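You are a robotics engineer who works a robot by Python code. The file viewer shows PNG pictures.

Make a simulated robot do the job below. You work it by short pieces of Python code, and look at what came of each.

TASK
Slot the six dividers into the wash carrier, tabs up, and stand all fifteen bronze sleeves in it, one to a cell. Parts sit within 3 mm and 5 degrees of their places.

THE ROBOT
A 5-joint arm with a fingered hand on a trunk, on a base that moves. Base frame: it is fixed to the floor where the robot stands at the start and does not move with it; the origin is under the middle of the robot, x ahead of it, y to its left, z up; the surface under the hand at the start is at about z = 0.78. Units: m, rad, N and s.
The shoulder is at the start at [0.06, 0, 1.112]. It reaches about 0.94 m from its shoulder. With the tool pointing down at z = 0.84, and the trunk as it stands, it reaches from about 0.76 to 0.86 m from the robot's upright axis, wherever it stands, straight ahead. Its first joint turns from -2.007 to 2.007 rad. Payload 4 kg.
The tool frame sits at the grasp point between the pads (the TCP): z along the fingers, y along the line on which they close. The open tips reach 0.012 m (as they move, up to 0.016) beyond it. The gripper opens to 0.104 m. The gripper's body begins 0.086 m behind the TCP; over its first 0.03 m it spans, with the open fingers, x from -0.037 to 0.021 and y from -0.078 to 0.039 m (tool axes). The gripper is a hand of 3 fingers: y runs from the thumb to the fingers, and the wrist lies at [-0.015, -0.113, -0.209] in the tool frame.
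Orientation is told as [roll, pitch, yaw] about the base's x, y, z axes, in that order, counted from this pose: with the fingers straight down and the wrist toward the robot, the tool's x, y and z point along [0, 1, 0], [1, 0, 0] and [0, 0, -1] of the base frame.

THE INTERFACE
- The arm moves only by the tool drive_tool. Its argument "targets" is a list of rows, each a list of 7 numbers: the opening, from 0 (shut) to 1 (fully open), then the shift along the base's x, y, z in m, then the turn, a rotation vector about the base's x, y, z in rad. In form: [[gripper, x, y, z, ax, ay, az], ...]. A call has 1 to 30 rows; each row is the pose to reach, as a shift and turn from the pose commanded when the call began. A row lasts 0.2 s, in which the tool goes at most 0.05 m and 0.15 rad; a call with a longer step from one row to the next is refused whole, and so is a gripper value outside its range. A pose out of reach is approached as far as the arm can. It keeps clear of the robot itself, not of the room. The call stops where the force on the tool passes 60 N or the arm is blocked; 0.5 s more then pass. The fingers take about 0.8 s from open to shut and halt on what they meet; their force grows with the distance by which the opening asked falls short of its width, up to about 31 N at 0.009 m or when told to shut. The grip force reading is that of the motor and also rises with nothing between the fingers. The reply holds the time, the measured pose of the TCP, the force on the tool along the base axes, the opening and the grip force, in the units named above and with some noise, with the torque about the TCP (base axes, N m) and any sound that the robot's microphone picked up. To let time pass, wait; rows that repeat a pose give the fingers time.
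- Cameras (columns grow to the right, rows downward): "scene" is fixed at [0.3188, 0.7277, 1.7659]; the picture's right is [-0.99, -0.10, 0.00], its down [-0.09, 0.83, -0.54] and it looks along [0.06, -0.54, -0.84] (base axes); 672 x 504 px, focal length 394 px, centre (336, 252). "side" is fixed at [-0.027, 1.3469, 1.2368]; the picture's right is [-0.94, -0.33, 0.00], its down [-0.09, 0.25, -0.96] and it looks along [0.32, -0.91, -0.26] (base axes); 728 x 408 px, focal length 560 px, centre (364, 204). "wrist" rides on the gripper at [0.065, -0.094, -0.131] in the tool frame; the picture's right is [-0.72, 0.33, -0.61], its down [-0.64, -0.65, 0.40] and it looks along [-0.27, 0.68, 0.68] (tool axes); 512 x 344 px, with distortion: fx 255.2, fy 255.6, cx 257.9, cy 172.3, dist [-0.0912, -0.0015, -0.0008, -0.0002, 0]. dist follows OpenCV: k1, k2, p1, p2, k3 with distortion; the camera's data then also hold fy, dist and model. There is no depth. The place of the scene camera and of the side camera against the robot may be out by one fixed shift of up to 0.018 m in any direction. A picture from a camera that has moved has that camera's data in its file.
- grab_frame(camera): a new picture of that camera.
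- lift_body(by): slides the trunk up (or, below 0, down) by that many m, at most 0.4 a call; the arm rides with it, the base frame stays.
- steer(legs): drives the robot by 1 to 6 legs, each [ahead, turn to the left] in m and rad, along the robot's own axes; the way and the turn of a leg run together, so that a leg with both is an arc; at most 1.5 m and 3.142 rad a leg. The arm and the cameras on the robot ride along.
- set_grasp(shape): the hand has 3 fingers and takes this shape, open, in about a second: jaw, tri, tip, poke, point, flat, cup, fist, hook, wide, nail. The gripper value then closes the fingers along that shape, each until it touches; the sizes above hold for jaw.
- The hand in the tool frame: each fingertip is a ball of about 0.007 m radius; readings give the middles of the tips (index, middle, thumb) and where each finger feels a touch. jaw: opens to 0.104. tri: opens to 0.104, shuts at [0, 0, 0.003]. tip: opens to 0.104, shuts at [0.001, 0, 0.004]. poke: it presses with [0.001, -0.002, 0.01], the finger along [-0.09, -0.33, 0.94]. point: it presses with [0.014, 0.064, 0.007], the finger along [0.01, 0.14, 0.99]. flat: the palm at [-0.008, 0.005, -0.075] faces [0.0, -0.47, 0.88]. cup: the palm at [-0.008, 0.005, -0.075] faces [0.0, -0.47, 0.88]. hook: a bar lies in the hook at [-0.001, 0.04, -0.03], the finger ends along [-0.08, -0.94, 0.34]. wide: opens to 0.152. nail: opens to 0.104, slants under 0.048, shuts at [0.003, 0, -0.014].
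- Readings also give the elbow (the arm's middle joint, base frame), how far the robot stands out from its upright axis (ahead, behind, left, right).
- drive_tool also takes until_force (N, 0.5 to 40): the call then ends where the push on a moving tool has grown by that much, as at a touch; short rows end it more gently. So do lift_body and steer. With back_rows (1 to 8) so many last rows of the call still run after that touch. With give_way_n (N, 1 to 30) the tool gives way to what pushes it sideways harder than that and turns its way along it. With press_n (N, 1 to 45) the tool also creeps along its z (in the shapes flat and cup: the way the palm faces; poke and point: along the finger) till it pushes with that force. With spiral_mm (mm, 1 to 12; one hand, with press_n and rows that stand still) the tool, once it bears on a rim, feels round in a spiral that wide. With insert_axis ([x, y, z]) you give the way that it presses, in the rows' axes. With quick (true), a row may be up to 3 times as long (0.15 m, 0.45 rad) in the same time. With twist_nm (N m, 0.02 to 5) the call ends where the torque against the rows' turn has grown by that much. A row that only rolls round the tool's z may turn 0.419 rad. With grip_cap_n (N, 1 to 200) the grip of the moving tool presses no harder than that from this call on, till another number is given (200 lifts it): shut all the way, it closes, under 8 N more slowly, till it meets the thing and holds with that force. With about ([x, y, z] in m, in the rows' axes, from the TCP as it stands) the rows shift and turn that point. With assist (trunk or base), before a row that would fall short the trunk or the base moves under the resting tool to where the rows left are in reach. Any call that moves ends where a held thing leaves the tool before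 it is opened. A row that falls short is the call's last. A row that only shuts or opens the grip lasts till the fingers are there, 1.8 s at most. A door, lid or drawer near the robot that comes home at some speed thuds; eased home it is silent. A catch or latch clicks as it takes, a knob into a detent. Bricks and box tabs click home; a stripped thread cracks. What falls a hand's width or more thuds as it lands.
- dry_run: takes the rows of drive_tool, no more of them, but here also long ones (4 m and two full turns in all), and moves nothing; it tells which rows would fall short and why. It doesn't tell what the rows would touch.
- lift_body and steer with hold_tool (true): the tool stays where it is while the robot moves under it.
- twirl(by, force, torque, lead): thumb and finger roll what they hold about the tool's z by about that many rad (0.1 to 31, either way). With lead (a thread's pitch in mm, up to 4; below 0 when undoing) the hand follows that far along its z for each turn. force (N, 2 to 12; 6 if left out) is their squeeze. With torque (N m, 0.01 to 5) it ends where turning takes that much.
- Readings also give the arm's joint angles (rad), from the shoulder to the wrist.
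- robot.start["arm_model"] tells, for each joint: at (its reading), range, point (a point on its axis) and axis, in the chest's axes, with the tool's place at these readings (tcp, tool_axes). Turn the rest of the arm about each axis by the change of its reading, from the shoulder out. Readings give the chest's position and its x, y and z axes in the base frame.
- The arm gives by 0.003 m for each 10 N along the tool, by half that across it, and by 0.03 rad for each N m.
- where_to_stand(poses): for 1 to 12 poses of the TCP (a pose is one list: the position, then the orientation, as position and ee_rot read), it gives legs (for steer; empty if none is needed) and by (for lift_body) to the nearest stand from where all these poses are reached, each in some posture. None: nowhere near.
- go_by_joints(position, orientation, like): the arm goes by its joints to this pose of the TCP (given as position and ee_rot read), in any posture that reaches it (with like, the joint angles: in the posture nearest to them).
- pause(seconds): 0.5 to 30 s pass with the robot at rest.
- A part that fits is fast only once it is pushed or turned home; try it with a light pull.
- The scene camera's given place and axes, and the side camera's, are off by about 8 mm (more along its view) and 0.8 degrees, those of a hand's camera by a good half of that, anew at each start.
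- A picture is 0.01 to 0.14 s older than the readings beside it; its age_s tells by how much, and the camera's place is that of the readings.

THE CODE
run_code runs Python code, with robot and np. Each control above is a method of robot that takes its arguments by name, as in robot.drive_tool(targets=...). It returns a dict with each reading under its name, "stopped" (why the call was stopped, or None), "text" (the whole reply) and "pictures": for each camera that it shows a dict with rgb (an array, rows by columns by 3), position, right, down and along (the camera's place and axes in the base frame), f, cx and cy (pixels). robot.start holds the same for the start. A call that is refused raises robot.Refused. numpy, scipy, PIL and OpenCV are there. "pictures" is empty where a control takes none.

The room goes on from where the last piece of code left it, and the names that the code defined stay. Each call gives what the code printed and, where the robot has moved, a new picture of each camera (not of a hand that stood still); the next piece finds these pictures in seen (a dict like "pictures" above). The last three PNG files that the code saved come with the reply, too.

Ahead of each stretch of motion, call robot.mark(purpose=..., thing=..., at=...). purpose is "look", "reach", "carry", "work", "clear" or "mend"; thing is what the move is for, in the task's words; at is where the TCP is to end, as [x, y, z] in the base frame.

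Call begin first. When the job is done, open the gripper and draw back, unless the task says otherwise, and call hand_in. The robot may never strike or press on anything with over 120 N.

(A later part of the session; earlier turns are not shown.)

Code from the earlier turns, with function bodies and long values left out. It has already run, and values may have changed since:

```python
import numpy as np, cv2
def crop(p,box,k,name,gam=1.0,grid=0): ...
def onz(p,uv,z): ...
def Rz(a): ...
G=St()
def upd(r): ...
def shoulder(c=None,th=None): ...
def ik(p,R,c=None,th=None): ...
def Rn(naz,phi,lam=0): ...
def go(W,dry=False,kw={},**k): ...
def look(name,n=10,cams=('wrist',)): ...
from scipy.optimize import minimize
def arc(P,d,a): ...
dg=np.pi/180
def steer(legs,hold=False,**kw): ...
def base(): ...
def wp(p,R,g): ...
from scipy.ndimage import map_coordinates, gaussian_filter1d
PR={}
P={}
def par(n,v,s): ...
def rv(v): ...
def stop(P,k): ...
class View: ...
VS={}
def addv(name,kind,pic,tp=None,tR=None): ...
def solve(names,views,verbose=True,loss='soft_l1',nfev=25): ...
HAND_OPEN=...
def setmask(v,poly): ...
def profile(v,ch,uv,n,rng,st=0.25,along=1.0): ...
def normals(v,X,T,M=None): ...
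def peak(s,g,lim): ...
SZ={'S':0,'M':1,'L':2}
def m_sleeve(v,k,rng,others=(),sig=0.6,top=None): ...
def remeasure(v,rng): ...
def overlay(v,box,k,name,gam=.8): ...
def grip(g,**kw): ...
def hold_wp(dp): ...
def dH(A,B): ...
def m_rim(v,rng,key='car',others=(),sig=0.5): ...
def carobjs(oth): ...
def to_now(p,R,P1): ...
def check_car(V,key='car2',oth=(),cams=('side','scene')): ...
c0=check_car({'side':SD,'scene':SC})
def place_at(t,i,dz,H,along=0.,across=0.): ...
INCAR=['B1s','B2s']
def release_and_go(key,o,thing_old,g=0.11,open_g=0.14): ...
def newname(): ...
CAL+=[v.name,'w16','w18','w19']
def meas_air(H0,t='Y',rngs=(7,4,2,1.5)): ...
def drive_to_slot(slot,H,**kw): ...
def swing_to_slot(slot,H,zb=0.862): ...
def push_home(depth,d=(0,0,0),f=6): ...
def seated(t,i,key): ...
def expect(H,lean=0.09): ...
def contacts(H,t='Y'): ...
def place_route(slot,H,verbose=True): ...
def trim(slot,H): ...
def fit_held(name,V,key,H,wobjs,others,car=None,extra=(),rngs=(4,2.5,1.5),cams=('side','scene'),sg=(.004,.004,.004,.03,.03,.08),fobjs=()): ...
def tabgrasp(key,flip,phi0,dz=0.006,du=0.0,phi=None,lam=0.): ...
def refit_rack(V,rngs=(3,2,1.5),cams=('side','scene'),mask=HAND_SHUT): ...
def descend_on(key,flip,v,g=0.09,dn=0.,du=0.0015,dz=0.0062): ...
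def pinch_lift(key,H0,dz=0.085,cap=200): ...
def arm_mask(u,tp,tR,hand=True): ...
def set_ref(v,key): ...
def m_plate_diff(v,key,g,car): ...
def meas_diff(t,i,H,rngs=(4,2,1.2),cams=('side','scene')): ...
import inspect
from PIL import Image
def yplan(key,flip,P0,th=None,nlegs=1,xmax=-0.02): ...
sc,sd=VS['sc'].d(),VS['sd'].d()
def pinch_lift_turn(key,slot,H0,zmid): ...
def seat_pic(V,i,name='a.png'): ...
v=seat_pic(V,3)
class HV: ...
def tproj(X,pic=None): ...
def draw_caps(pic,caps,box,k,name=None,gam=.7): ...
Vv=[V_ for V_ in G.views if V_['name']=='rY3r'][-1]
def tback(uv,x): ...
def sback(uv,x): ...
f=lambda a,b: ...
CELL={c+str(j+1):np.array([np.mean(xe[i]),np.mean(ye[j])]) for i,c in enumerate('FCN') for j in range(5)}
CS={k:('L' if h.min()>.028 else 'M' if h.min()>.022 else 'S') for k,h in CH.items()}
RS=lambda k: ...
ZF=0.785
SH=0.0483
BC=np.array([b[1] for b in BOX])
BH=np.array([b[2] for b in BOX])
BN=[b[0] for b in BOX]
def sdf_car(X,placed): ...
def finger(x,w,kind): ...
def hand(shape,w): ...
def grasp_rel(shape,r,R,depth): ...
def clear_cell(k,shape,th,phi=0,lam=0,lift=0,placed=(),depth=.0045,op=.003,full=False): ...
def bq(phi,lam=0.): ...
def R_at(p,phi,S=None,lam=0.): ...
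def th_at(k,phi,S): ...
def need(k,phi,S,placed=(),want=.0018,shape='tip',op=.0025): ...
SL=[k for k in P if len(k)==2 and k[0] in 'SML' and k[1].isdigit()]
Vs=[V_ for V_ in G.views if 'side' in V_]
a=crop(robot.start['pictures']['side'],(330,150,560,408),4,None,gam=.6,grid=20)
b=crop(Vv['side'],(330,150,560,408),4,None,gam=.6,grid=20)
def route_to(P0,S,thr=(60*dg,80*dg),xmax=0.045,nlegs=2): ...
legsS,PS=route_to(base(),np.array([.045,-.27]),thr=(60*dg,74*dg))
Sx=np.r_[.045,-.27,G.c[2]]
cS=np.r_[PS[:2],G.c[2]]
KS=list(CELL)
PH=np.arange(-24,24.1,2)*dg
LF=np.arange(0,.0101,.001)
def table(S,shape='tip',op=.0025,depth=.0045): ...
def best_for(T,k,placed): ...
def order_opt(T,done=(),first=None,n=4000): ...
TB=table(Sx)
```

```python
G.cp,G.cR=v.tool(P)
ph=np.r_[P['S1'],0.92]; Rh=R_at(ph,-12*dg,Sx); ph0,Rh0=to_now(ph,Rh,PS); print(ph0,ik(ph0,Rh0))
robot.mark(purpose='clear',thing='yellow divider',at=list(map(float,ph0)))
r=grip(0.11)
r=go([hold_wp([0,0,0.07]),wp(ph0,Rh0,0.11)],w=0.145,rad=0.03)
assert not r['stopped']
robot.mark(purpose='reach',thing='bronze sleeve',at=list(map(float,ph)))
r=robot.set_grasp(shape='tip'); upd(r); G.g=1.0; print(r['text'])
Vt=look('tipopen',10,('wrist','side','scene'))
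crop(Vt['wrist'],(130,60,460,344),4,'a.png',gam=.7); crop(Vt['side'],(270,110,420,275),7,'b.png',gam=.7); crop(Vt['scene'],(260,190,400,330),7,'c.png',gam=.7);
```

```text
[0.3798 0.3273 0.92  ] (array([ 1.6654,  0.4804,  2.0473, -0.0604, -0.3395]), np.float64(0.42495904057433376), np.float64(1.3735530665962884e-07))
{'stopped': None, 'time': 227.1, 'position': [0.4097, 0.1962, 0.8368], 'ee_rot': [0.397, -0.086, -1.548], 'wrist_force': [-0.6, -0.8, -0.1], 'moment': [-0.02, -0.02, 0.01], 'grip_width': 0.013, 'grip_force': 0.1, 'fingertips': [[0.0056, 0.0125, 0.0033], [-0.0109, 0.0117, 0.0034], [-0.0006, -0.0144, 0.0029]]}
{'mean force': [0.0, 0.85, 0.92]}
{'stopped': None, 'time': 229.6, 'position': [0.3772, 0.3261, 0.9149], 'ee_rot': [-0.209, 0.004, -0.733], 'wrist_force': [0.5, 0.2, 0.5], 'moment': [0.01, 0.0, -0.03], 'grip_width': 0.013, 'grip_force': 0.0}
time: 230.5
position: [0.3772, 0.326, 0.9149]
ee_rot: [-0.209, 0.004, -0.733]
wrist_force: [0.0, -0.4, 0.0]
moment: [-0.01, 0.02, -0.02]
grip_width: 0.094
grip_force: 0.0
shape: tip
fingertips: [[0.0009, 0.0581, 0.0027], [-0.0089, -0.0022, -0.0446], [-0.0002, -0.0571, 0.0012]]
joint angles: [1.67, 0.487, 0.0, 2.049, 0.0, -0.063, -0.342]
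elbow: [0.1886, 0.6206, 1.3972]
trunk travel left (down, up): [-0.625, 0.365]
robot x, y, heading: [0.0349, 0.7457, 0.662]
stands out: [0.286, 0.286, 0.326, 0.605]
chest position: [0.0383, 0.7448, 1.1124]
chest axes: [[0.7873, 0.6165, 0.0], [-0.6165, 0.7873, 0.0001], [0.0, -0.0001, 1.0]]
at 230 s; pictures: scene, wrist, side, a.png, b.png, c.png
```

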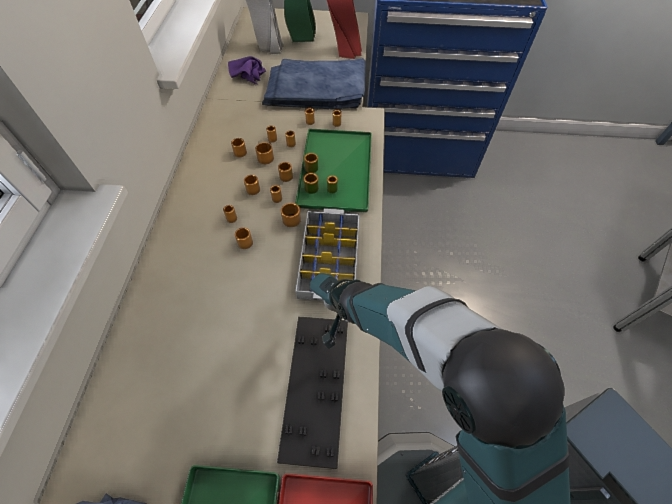

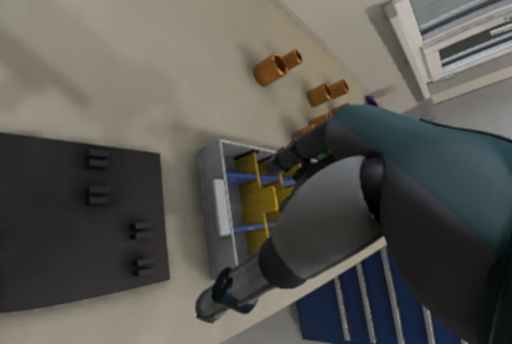

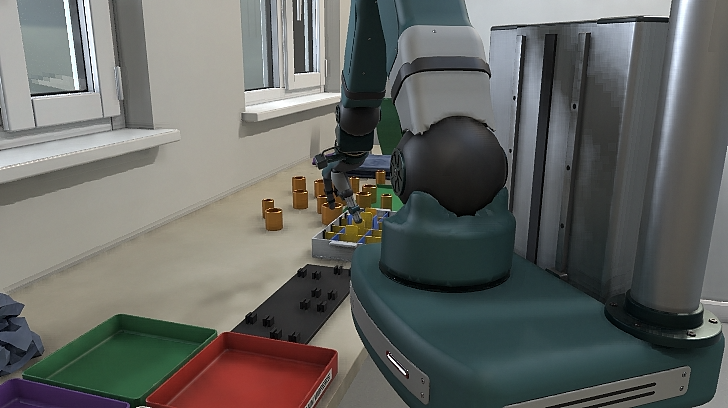

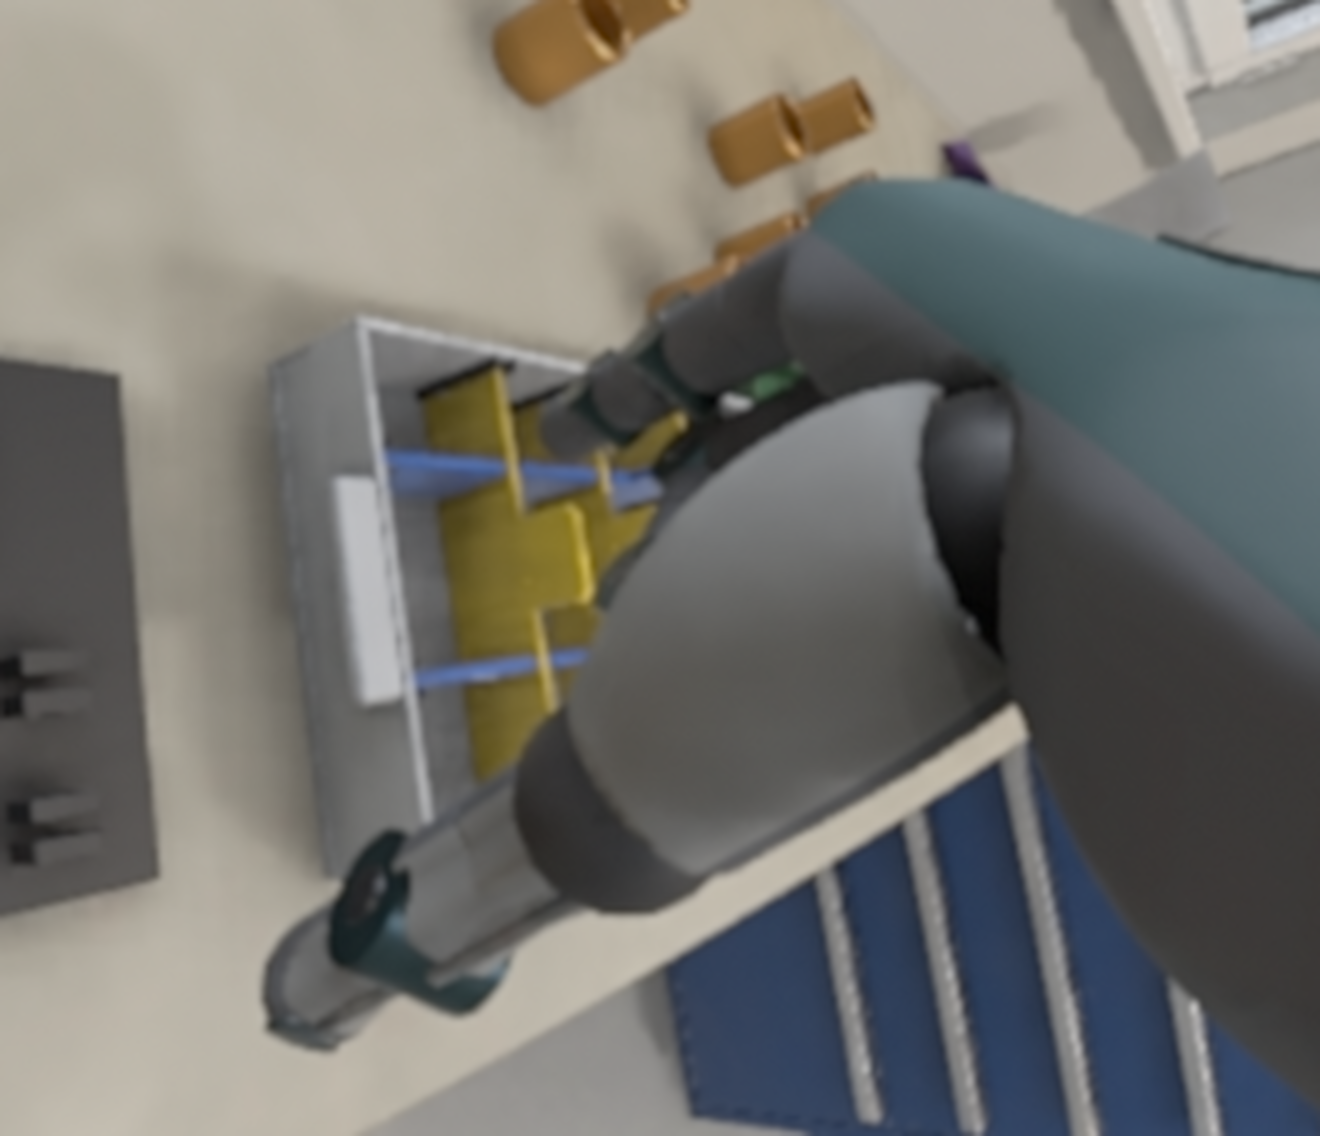

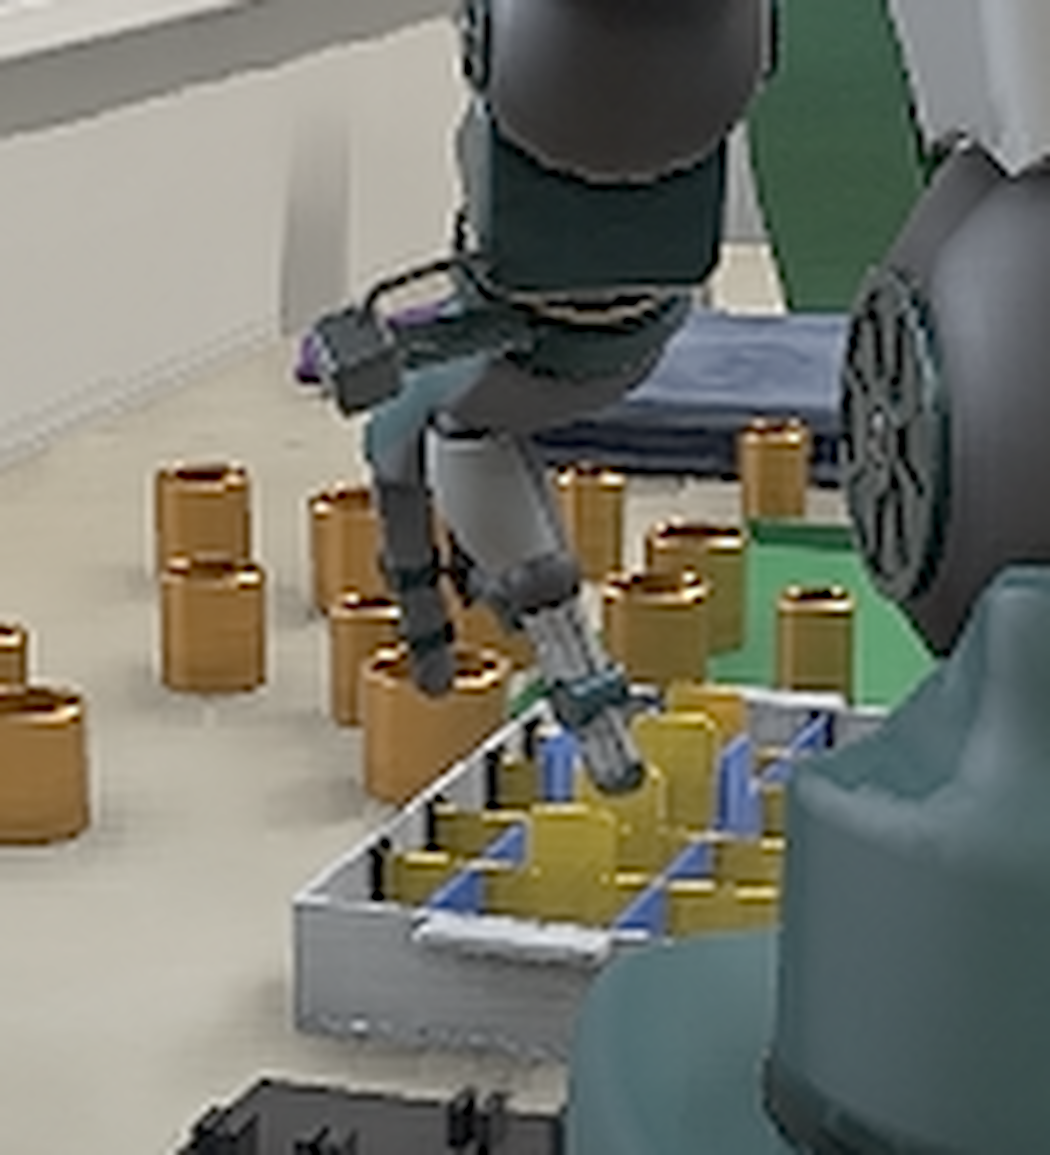

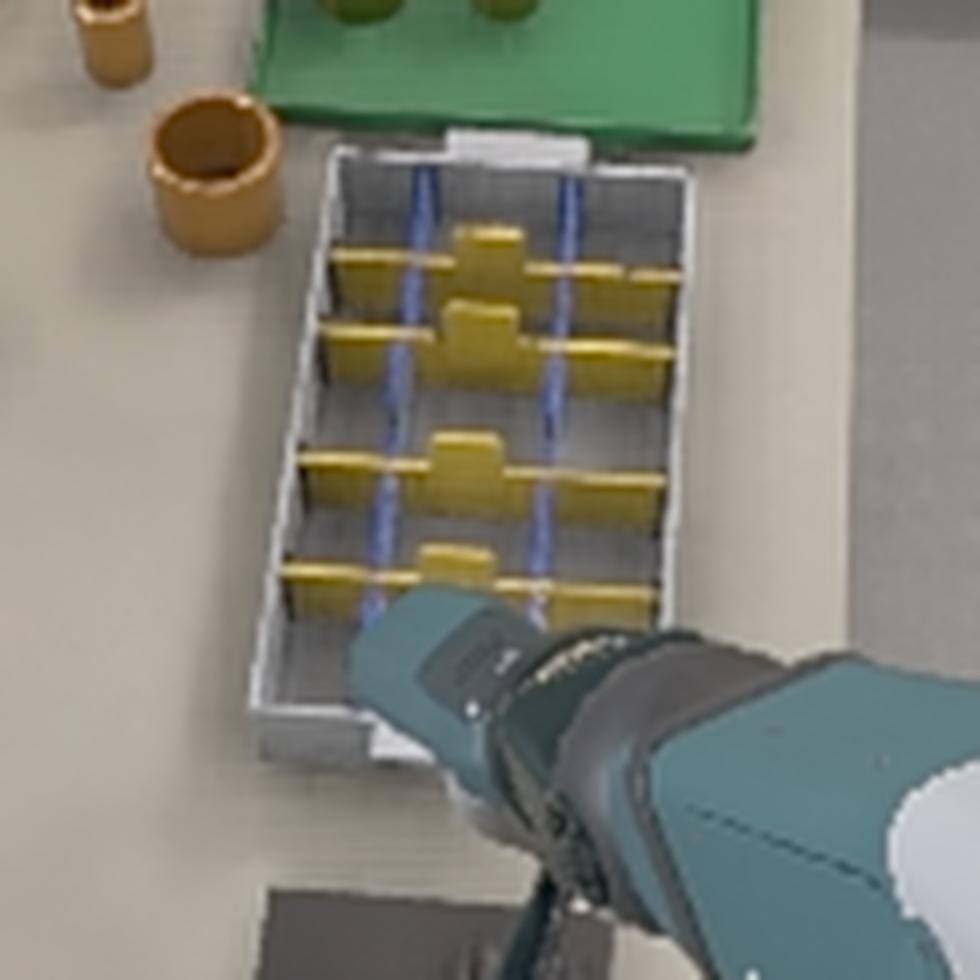

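```python
r=steer(legsS)
V=look('standS',12,('wrist','side','scene')); print(V['tp'],G.cp,shoulder())
crop(V['scene'],(280,195,380,315),8,'b.png'); crop(V['side'],(300,180,420,275),8,'c.png'); crop(V['wrist'],(0,0,512,344),2.5,'a.png',gam=.8)
print(check_car(V,oth=INCAR),c0)
```

```text
{'stopped': None, 'time': 237.6, 'position': [0.5591, -0.4524, 0.9159], 'ee_rot': [-0.209, 0.005, -0.082], 'wrist_force': [-0.2, 0.3, 0.7], 'moment': [0.01, -0.03, 0.0], 'grip_width': 0.0987, 'grip_force': 0.0, 'robot x, y, heading': [0.0342, -0.3227, 1.315], 'chest position': [0.0347, -0.3254, 1.1118], 'joint angles': [1.67, 0.487, 0.0, 2.049, 0.0, -0.063, -0.342]}
planned [ 0.0286 -0.3281  1.2916] got [ 0.0347 -0.3254  1.1118] 1.3149282296882496
[ 0.5591 -0.4529  0.9146] [ 0.5593 -0.4508  0.9194] [ 0.0499 -0.2674  1.1118]
{'chkside': (66, 0.2), 'chkscene': (70, 0.25)}
[0.4061 0.1286 0.0298] [0.4062 0.1284 0.0314]
at 238 s; pictures: scene, wrist, side, b.png, c.png, a.png
```

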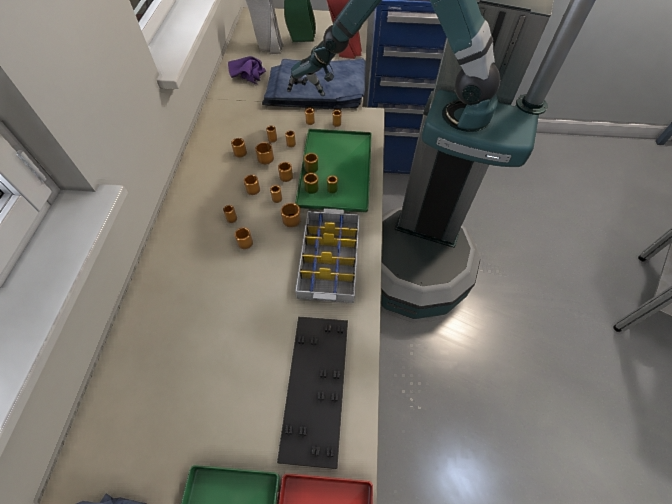

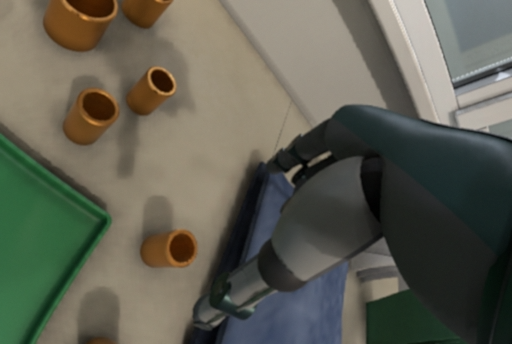

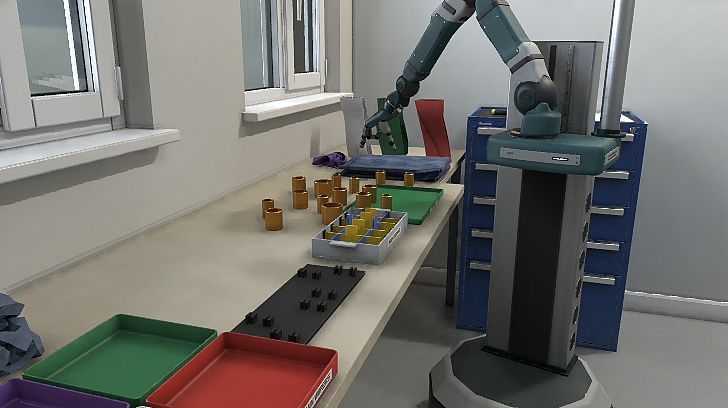

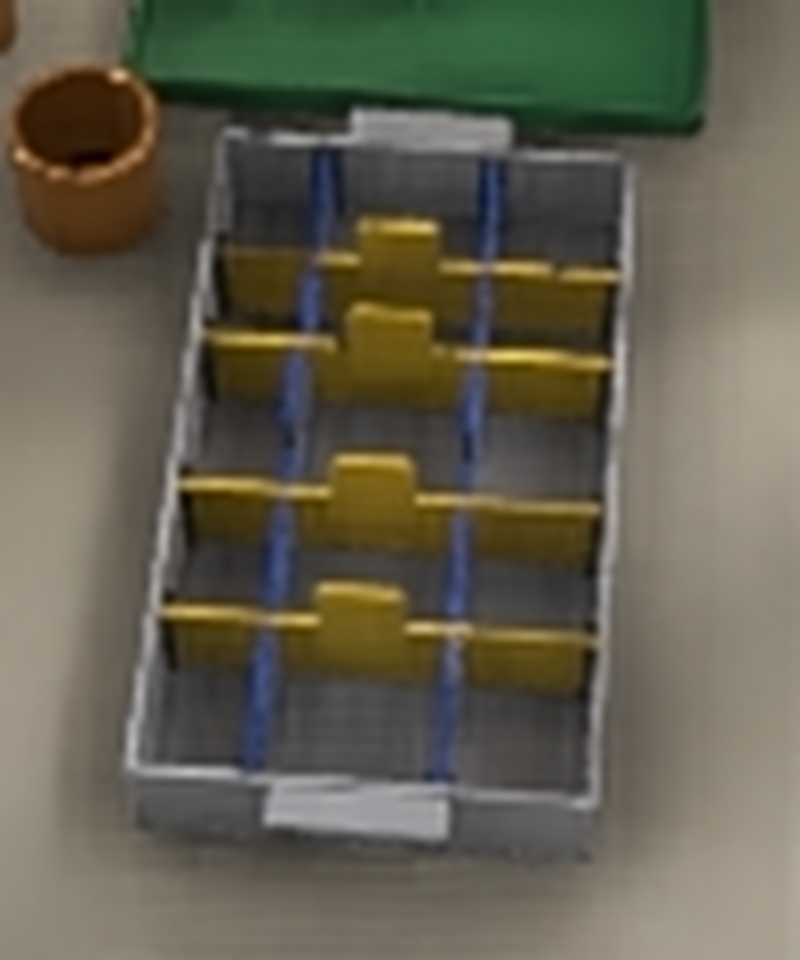

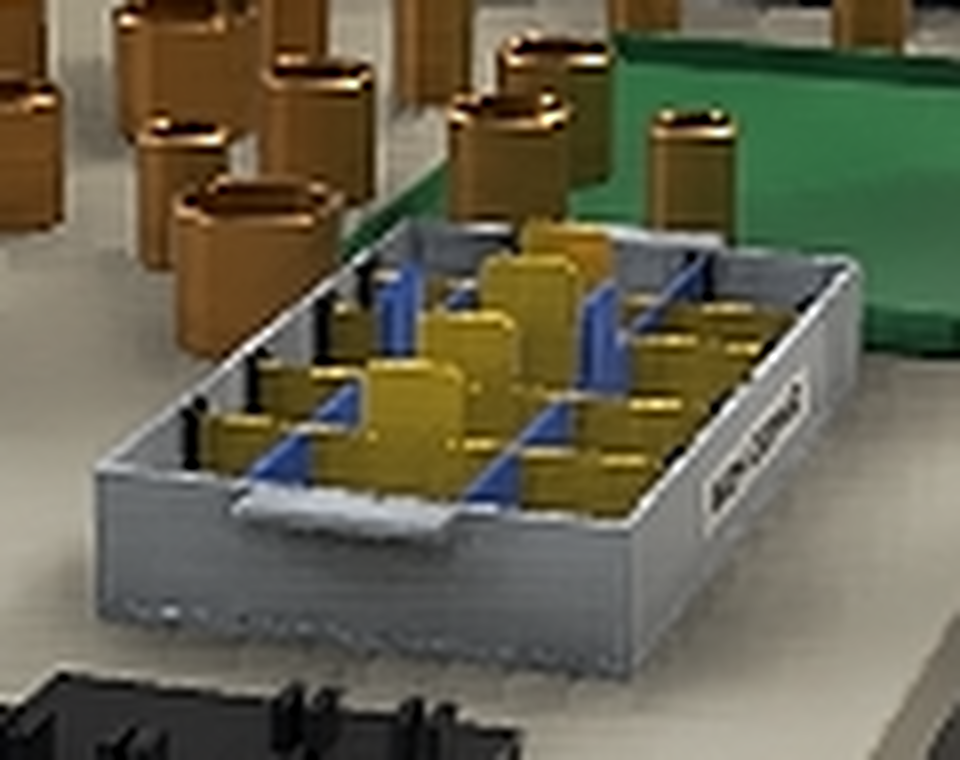

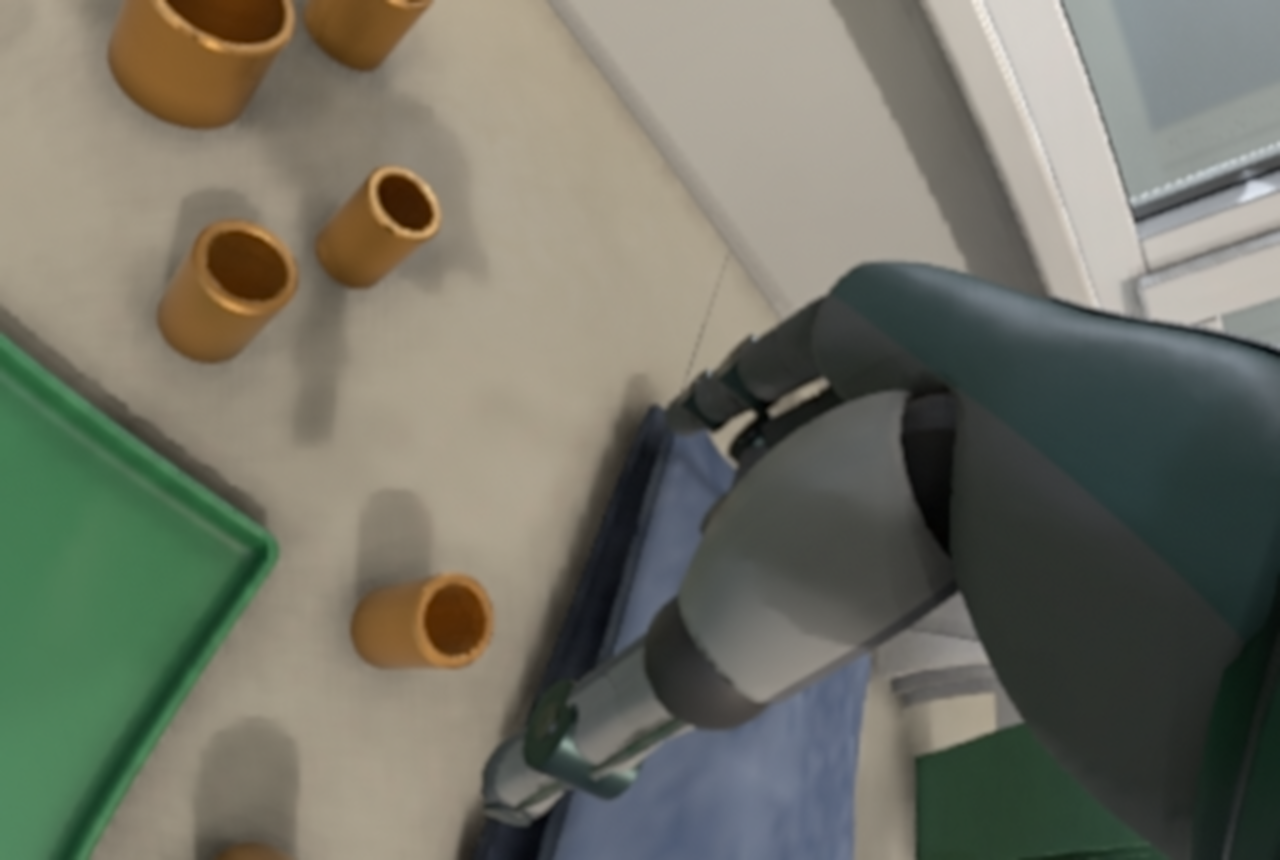

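```python
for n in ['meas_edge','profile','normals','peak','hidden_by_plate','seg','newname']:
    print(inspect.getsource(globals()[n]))
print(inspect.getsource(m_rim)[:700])
print({k:(P[k].round(4).tolist(),PR[k][1].tolist()) for k in SL})
v=addv(newname(),'wrist',V['wrist'],V['tp'],V['tR']); setmask(v,HAND_OPEN)
v.objs=[lambda v,g,k=k:m_sleeve(v,k,g,SL) for k in ('S1','S3','S4','L1','M1')]
for g in (4,2.5,1.5):
    remeasure(v,g); solve(['v'+v.name],[v],loss='cauchy',nfev=6)
print(P['v'+v.name]); overlay(v,(20,0,260,290),4,'a.png')
for f,sel,m,n,s_ in v.meas: print(len(sel),(((m-v.proj(P,f(P)[sel]))*n).sum(1)).round(1))
```

```text
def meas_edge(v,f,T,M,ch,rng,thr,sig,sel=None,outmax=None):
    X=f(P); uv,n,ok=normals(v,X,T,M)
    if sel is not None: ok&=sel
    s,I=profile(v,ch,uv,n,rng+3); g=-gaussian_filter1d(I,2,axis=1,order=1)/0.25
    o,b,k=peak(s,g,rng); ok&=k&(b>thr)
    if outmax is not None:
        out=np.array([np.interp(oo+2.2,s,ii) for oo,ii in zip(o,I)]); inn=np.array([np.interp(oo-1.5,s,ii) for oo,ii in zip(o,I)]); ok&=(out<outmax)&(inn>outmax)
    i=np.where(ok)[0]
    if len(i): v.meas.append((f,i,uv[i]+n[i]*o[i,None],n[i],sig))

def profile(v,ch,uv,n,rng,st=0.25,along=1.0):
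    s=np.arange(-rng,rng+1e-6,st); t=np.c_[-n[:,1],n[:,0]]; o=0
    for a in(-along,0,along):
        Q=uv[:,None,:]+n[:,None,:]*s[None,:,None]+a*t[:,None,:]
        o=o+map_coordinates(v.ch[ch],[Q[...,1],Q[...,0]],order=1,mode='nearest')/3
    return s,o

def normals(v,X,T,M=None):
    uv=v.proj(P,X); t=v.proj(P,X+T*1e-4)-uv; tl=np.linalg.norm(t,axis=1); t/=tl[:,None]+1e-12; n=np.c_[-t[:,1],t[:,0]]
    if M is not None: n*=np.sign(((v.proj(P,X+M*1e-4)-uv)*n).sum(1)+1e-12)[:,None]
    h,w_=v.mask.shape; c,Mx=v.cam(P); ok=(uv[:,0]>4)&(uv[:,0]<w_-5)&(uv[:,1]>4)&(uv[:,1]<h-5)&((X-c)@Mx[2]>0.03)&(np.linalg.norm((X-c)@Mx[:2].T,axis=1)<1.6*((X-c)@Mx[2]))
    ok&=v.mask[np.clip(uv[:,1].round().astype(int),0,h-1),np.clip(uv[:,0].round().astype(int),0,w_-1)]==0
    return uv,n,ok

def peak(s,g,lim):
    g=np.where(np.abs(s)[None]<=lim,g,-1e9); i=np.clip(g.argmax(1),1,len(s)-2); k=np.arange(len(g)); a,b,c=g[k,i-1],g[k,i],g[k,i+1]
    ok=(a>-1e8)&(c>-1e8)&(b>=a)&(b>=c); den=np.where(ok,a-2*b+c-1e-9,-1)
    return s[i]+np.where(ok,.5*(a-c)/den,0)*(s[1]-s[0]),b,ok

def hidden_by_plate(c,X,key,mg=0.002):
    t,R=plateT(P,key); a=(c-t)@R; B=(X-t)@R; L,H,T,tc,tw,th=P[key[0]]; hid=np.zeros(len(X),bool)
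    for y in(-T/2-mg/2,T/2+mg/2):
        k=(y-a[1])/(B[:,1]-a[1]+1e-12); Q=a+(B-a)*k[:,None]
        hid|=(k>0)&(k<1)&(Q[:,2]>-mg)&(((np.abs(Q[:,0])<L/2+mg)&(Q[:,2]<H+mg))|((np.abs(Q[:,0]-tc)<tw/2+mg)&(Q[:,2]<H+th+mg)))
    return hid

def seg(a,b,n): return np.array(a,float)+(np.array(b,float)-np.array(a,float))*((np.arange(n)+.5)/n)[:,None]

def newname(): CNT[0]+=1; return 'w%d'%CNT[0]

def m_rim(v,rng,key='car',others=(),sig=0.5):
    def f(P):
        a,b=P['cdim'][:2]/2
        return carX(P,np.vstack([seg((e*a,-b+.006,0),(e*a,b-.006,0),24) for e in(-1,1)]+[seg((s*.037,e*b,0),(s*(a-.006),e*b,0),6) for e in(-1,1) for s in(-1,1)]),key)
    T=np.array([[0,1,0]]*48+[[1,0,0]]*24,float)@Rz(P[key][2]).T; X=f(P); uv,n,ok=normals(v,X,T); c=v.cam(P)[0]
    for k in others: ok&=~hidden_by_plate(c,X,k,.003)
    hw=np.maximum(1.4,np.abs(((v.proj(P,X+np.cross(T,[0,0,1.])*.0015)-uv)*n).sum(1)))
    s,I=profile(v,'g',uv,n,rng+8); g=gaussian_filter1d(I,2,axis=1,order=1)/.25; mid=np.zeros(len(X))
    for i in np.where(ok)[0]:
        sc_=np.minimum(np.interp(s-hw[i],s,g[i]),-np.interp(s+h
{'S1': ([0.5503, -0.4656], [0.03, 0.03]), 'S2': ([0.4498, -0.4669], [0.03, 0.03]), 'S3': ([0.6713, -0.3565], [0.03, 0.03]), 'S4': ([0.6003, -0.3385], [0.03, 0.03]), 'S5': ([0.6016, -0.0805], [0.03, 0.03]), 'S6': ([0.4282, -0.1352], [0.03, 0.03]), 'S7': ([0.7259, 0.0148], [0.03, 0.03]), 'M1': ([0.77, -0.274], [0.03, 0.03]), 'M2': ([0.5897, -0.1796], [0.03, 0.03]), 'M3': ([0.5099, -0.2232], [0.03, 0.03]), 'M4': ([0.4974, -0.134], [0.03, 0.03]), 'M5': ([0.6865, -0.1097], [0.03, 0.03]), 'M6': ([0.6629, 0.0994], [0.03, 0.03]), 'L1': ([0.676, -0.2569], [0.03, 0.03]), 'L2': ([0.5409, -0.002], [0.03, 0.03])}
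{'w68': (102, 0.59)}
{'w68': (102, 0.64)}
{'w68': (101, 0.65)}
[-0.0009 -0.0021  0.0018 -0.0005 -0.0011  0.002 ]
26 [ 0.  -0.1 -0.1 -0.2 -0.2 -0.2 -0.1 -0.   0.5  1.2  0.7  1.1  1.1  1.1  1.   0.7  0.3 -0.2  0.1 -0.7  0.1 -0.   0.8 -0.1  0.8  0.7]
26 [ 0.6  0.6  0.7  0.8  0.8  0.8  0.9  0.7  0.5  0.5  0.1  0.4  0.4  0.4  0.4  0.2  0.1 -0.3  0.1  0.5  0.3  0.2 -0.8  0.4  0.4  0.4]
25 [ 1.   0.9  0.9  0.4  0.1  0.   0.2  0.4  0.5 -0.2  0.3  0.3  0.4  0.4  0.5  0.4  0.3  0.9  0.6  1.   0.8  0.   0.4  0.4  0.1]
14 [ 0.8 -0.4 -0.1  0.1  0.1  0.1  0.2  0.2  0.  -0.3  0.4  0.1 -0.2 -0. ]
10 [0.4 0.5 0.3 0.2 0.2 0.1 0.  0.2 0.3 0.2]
at 238 s; pictures: a.png
```

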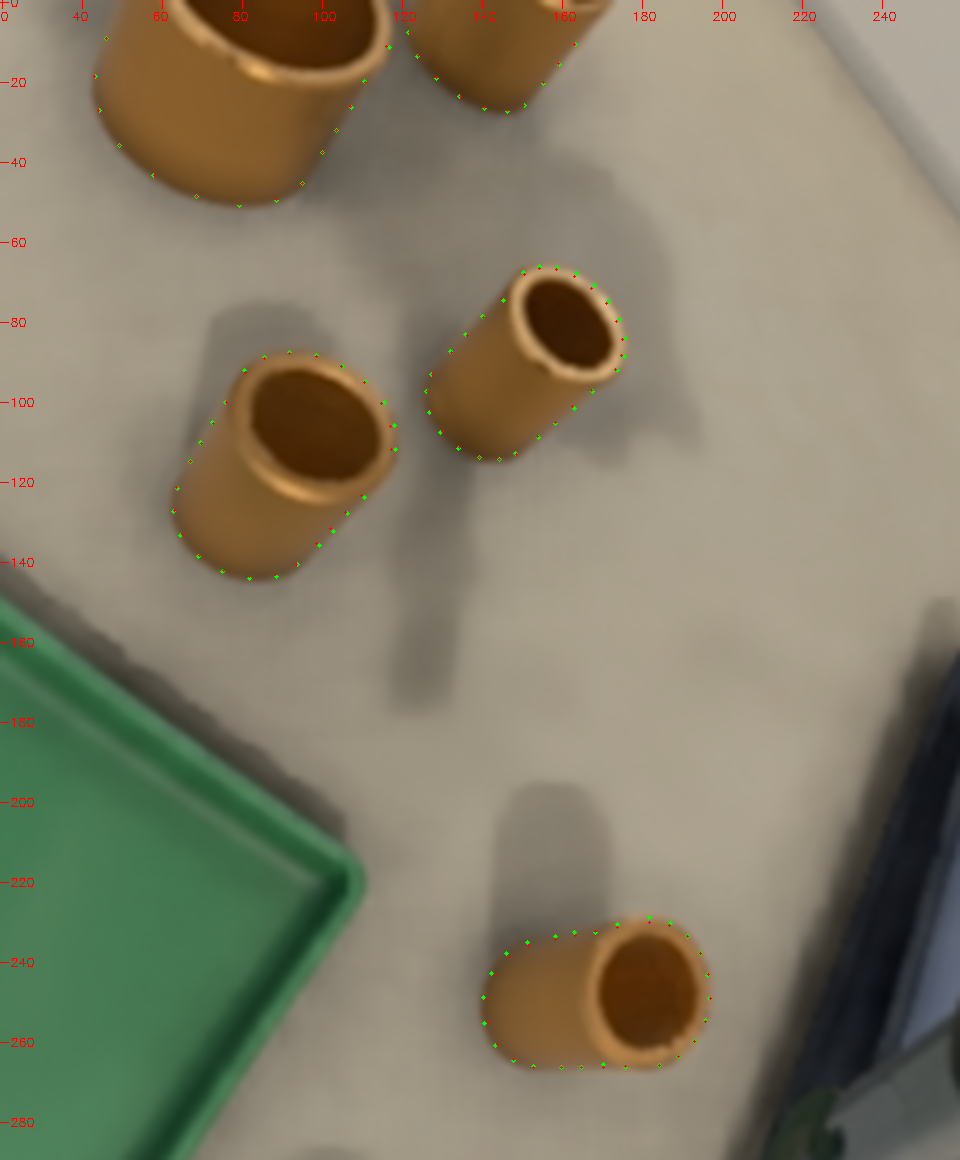

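```python
par('sg',[.0156,.0215,.0279,.0495,.0013],[.001,.001,.001,.002,.0003]); par('sb',[.0115,.017,.0235],.002); par('hb',[0.],[0.002])
def tkey(k): return 'T'+k
def ztop_tab(P,k): return P['zt'][0]+P['sg'][3]+(P['tray'][0] if k in('S6','M3','M4') else 0)
WHERE={k:'table' for k in SL}
def spose(P,k):
    """top centre and axes of sleeve k"""
    if WHERE[k]=='table': return np.r_[P[k],ztop_tab(P,k)],np.eye(3)
    q=P[tkey(k)]; return q[:3],rv([-q[4],q[3],0])
def hid_sleeves(c,X,keys,mg=.002):
    hid=np.zeros(len(X),bool)
    for k in keys:
        t,_=spose(P,k); r_=P['sg'][SZ[k[0]]]+mg
        for z in np.linspace(t[2]+mg,t[2]-P['sg'][3],16):
            u=(z-c[2])/(X[:,2]-c[2]); Q=c+(X-c)*u[:,None]; hid|=(u>0)&(u<1)&(np.linalg.norm(Q[:,:2]-t[:2],axis=1)<r_)
    return hid
def hid_boxes(c,X,mg=.001):
    k=P['car']; o=np.array([k[0],k[1],0]); a=(c-o)@Rz(k[2]); D=(X-o)@Rz(k[2])-a; D=np.where(np.abs(D)<1e-9,1e-9,D)
    t1=((BC-BH-mg)[None]-a)/D[:,None]; t2=((BC+BH+mg)[None]-a)/D[:,None]; lo=np.minimum(t1,t2).max(2); hi=np.maximum(t1,t2).min(2)
    return ((lo<hi)&(lo<1)&(hi>0)).any(1)
def m_slv(v,k,rng,others=None,sig=.5,bore=True):
    others=[o for o in (SL if others is None else others) if o!=k]; z=SZ[k[0]]; t,R=spose(P,k); c=v.cam(P)[0]; cl=(c-t)@R; r_=P['sg'][z]; D=np.hypot(*cl[:2]); a0=np.arctan2(cl[1],cl[0])
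    if 'c1' not in v.ch: a=v.pic['f32']; v.ch['c1']=a[...,0]-a[...,1]; v.ch['c2']=a[...,1]-a[...,2]; v.ch['r']=a[...,0]
    al=np.arccos(min(1,r_/D)); w=v.kind=='wrist'; n1,n2,n3=(16,14,7) if w else (9,8,3)
    A=np.r_[a0+np.linspace(al+.15,2*np.pi-al-.15,n1),a0+np.linspace(-al+.15,al-.15,n2),[a0+al]*n3,[a0-al]*n3]; hs=(np.arange(n3)+1)/(n3+1)
    hh=np.r_[np.zeros(n1),np.ones(n2),hs,hs]; U=np.c_[np.cos(A),np.sin(A),0*A]; T=np.c_[-U[:,1],U[:,0],0*A]; T[n1+n2:]=[0,0,1]
    d=U*r_-np.outer(hh,[0,0,P['sg'][3]])-cl; N=np.cross(T,d); N/=np.linalg.norm(N,axis=1)[:,None]; ref=U+np.outer(np.r_[np.ones(n1),-np.ones(n2),np.zeros(2*n3)],[0,0,1]); N*=np.sign((N*ref).sum(1))[:,None]
    def f(P):
        t,R=spose(P,k); g=P['sg']; return t+(U*(g[z]-g[4])-np.outer(g[4]+hh*(g[3]-2*g[4]),[0,0,1])+N*g[4])@R.T
    X=f(P); uv,n,ok=normals(v,X,T@R.T,N@R.T); ok&=~hid_sleeves(c,X,others)&~hid_boxes(c,X)
    if D<r_*1.3: ok[n1:]=False
    s,I1=profile(v,'c1',uv,n,rng+5); s,I2=profile(v,'c2',uv,n,rng+5); o=np.zeros(len(X)); sp=2.4 if w else 1.6
    ip=lambda I,x:np.array([np.interp(a,s,b) for a,b in zip(x,I)])
    g=-gaussian_filter1d(I1,2,axis=1,order=1)/.25; o,b,kk=peak(s,g,rng); ok&=kk
    i1,o1,i2,o2=ip(I1,o-sp),ip(I1,o+sp),ip(I2,o-sp),ip(I2,o+sp); ok&=(i1>17)&(i1-o1>13)&(o1<.62*i1)
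    e=np.c_[i1-o1,np.maximum(i2-o2,0)]; e/=np.linalg.norm(e,axis=1)[:,None]+1e-9; I=I1*e[:,:1]+I2*e[:,1:]
    g=-gaussian_filter1d(I,2,axis=1,order=1)/.25; g=np.where(np.abs(s[None]-o[:,None])<1.3,g,-1e9); o,b,kk=peak(s,g,rng+1); ok&=kk
    i=np.where(ok)[0]
    if len(i): v.meas.append((f,i,uv[i]+n[i]*o[i,None],n[i],sig)); v.tags.append((k,'out'))
    if bore and cl[2]>0.5*D and (w or z>0):
        A2=np.linspace(0,2*np.pi,24 if w else 12,endpoint=False); U2=np.c_[np.cos(A2),np.sin(A2),0*A2]
        def f2(P):
            t,R=spose(P,k); return t+(U2*P['sb'][z]-[0,0,.0006+P['hb'][0]])@R.T
        X=f2(P); uv,n,ok=normals(v,X,np.c_[-U2[:,1],U2[:,0],0*A2]@R.T,U2@R.T); ok&=~hid_sleeves(c,X,others)&~hid_boxes(c,X)
        s,I=profile(v,'r',uv,n,rng+3); g=gaussian_filter1d(I,2,axis=1,order=1)/.25; o,b,kk=peak(s,g,rng); ok&=kk&(b>9); i=np.where(ok)[0]
        if len(i): v.meas.append((f2,i,uv[i]+n[i]*o[i,None],n[i],sig*1.5)); v.tags.append((k,'bore'))
class TagList(list): pass
View.tags=[]
PALM=[[285,138],[330,112],[340,100],[512,130],[512,344],[425,344],[380,238],[335,255],[300,262],[272,235],[275,195],[300,170]]
def hand_mask(v,ft,shape='tip',mg=2.0):
    v.mask[:]=0; cv2.fillPoly(v.mask,[np.array(PALM,np.int32)],1); ft=np.array(ft); sp=[]
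    X,rr=finger(ft[2][0],-ft[2][1],'t'); X=np.vstack([X,[0,-.036,-.075],[0,-.03,-.095]]); rr=np.r_[rr[:4]+.001,.0125,.016,.016]; sp.append((X,rr))
    X,rr=finger(ft[0][0],ft[0][1],'i'); sp.append((np.vstack([X,[.008,.028,-.075]]),np.r_[rr,.01]))
    if shape=='tip': sp.append((np.array([ft[1],[-.012,.022,-.034],[-.014,.035,-.05]]),np.array([.008,.009,.01])))
    for X,rr in sp:
        for a,b,ra,rb in zip(X[:-1],X[1:],rr[:-1],rr[1:]):
            for t in np.linspace(0,1,5):
                uv,d=tproj(a+(b-a)*t); cv2.circle(v.mask,tuple(int(round(x)) for x in uv[0]),int((ra+(rb-ra)*t)/d[0]*255+mg),1,-1)
print(CAL, [ (n,len(VS[n].objs)) for n in CAL] if isinstance(CAL[0],str) else [u.name for u in CAL])
print([(n,u.kind) for n,u in VS.items() if u.kind=='wrist'][:80])
```

```text
['sc', 'sd', 'w0', 'w1', 'w2', 'w3', 'w4', 'w5', 'w6', 'w6side', 'w6scene', 'w7', 'w7side', 'w7scene', 'w8', 'w8side', 'w8scene', 'w9', 'w9side', 'w9scene', 'w15', 'w21', 'w16', 'w18', 'w19'] [('sc', 23), ('sd', 23), ('w0', 15), ('w1', 19), ('w2', 19), ('w3', 21), ('w4', 8), ('w5', 6), ('w6', 8), ('w6side', 1), ('w6scene', 1), ('w7', 7), ('w7side', 1), ('w7scene', 1), ('w8', 7), ('w8side', 1), ('w8scene', 1), ('w9', 5), ('w9side', 1), ('w9scene', 1), ('w15', 5), ('w21', 4), ('w16', 5), ('w18', 5), ('w19', 5)]
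[('w0', 'wrist'), ('w1', 'wrist'), ('w2', 'wrist'), ('w3', 'wrist'), ('w4', 'wrist'), ('w5', 'wrist'), ('w6', 'wrist'), ('w7', 'wrist'), ('w8', 'wrist'), ('w9', 'wrist'), ('w10', 'wrist'), ('w11', 'wrist'), ('w12', 'wrist'), ('w13', 'wrist'), ('w14', 'wrist'), ('w15', 'wrist'), ('w16', 'wrist'), ('w17', 'wrist'), ('w18', 'wrist'), ('w19', 'wrist'), ('w20', 'wrist'), ('w21', 'wrist'), ('w22', 'wrist'), ('w23', 'wrist'), ('w24', 'wrist'), ('w25', 'wrist'), ('w26', 'wrist'), ('w27', 'wrist'), ('w28', 'wrist'), ('w29', 'wrist'), ('w30', 'wrist'), ('w31', 'wrist'), ('w32', 'wrist'), ('w33', 'wrist'), ('w34', 'wrist'), ('w35', 'wrist'), ('w36', 'wrist'), ('w37', 'wrist'), ('w38', 'wrist'), ('w39', 'wrist'), ('w40', 'wrist'), ('w41', 'wrist'), ('w42', 'wrist'), ('w43', 'wrist'), ('w44', 'wrist'), ('w45', 'wrist'), ('w46', 'wrist'), ('w47', 'wrist'), ('w48', 'wrist'), ('w49', 'wrist'), ('w50', 'wrist'), ('w51', 'wrist'), ('w52', 'wrist'), ('w53', 'wrist'), ('w54', 'wrist'), ('w55', 'wrist'), ('w56', 'wrist'), ('w57', 'wrist'), ('w58', 'wrist'), ('w59', 'wrist'), ('w60', 'wrist'), ('w61', 'wrist'), ('w62', 'wrist'), ('w63', 'wrist'), ('w64', 'wrist'), ('w65', 'wrist'), ('w66', 'wrist'), ('w67', 'wrist'), ('w68', 'wrist')]
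at 238 s; pictures: none, as the robot has not moved
```

```python
def remeasure(v,rng):
    v.meas=[]; v.tags=[]
    for fn in v.objs: fn(v,rng)
BA=[]
for n in ['w0','w1','w2','w6','w15','w58','w59','w67','w68','sc','sd']:
    o=VS[n]; keep=P.get('v'+n); u=addv('b'+n,o.kind,o.pic,o.tp,o.tR); u.mask=o.mask.copy()
    if o.kind=='wrist': P['vb'+n]=keep.copy()
    u.objs=[lambda v,g,k=k:m_slv(v,k,g) for k in SL]
    if n in('w0','w1','w2'): u.objs+=carobjs([])
    if n in('w58','w59','w67'): u.objs+=carobjs(['B1s','B2s','Y0s','Y1s','Y2s']+{'w58':['Yaw58'],'w59':['Yh59'],'w67':['Y3s']}[n])
    BA.append(u)
old={k:P[k].copy() for k in SL}
for k in SL: PR[k]=(P[k].copy(),np.array([.01,.01]))
PR['tray']=(P['tray'].copy(),np.array([.002]))
names=['sg','sb','hb','tray']+SL+['v'+u.name for u in BA if u.kind=='wrist']
for g in (3,2,1.5,1.5):
    for u in BA: remeasure(u,g if u.kind=='wrist' else min(g,1.5))
    solve(names,BA,loss='cauchy',nfev=5)
print(P['sg'],G.sd['sg'],P['sb'],P['hb'],P['tray']); print({k:((P[k]-old[k])*1000).round(1).tolist() for k in SL}); print({u.name:(P['v'+u.name]*1000).round(1).tolist() for u in BA if u.kind=='wrist'})
overlay(VS['bw68'],(20,0,260,290),4,'a.png'); overlay(VS['bw67'],(40,0,340,140),4,'b.png'); overlay(VS['bsd'],(255,160,425,240),8,'c.png');
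```

```text
{'bw0': (332, 0.41), 'bw1': (688, 0.25), 'bw2': (706, 0.25), 'bw58': (652, 0.44), 'bw59': (643, 0.45), 'bw67': (526, 0.5), 'bw68': (258, 0.43), 'bsc': (397, 0.41), 'bsd': (162, 0.4)}
{'bw0': (331, 0.41), 'bw1': (685, 0.24), 'bw2': (695, 0.23), 'bw58': (649, 0.43), 'bw59': (645, 0.45), 'bw67': (529, 0.48), 'bw68': (259, 0.42), 'bsc': (398, 0.4), 'bsd': (161, 0.41)}
{'bw0': (330, 0.41), 'bw1': (684, 0.23), 'bw2': (694, 0.23), 'bw58': (645, 0.43), 'bw59': (644, 0.44), 'bw67': (523, 0.48), 'bw68': (259, 0.43), 'bsc': (398, 0.4), 'bsd': (160, 0.41)}
{'bw0': (330, 0.41), 'bw1': (684, 0.23), 'bw2': (694, 0.23), 'bw58': (645, 0.43), 'bw59': (644, 0.44), 'bw67': (523, 0.47), 'bw68': (259, 0.43), 'bsc': (398, 0.4), 'bsd': (160, 0.41)}
[0.0155 0.0214 0.0278 0.0484 0.0003] [0.     0.     0.     0.0002 0.0002] [0.0121 0.0179 0.0241] [0.0003] [0.0049]
{'S1': [-0.2, 1.8], 'S2': [0.4, 1.5], 'S3': [-0.1, 0.3], 'S4': [-0.2, 0.0], 'S5': [-0.2, 0.1], 'S6': [0.5, 0.1], 'S7': [-0.3, -0.1], 'M1': [-0.3, 0.0], 'M2': [-0.2, 0.0], 'M3': [-0.2, -0.1], 'M4': [0.0, -0.4], 'M5': [-0.1, 0.0], 'M6': [-0.4, -0.1], 'L1': [-0.2, -0.1], 'L2': [-0.2, 0.0]}
{'bw0': [-0.5, -0.9, 0.1, -3.1, -0.3, 0.9], 'bw1': [0.5, -0.2, 0.4, -0.7, -0.3, 0.2], 'bw2': [0.4, 0.5, -0.3, 0.5, -0.7, 1.7], 'bw6': [0.0, 0.0, 0.0, 0.0, 0.0, 0.0], 'bw15': [0.0, 0.0, 0.0, 0.0, 0.0, 0.0], 'bw58': [-0.6, 1.1, 0.3, 1.1, 1.3, 0.3], 'bw59': [0.0, -0.9, 1.0, 0.9, 0.6, -2.0], 'bw67': [-0.8, 0.3, 0.7, -0.5, 0.1, -1.4], 'bw68': [-0.7, -1.7, 0.2, -0.2, -3.7, 1.2]}
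at 238 s; pictures: a.png, b.png, c.png
```

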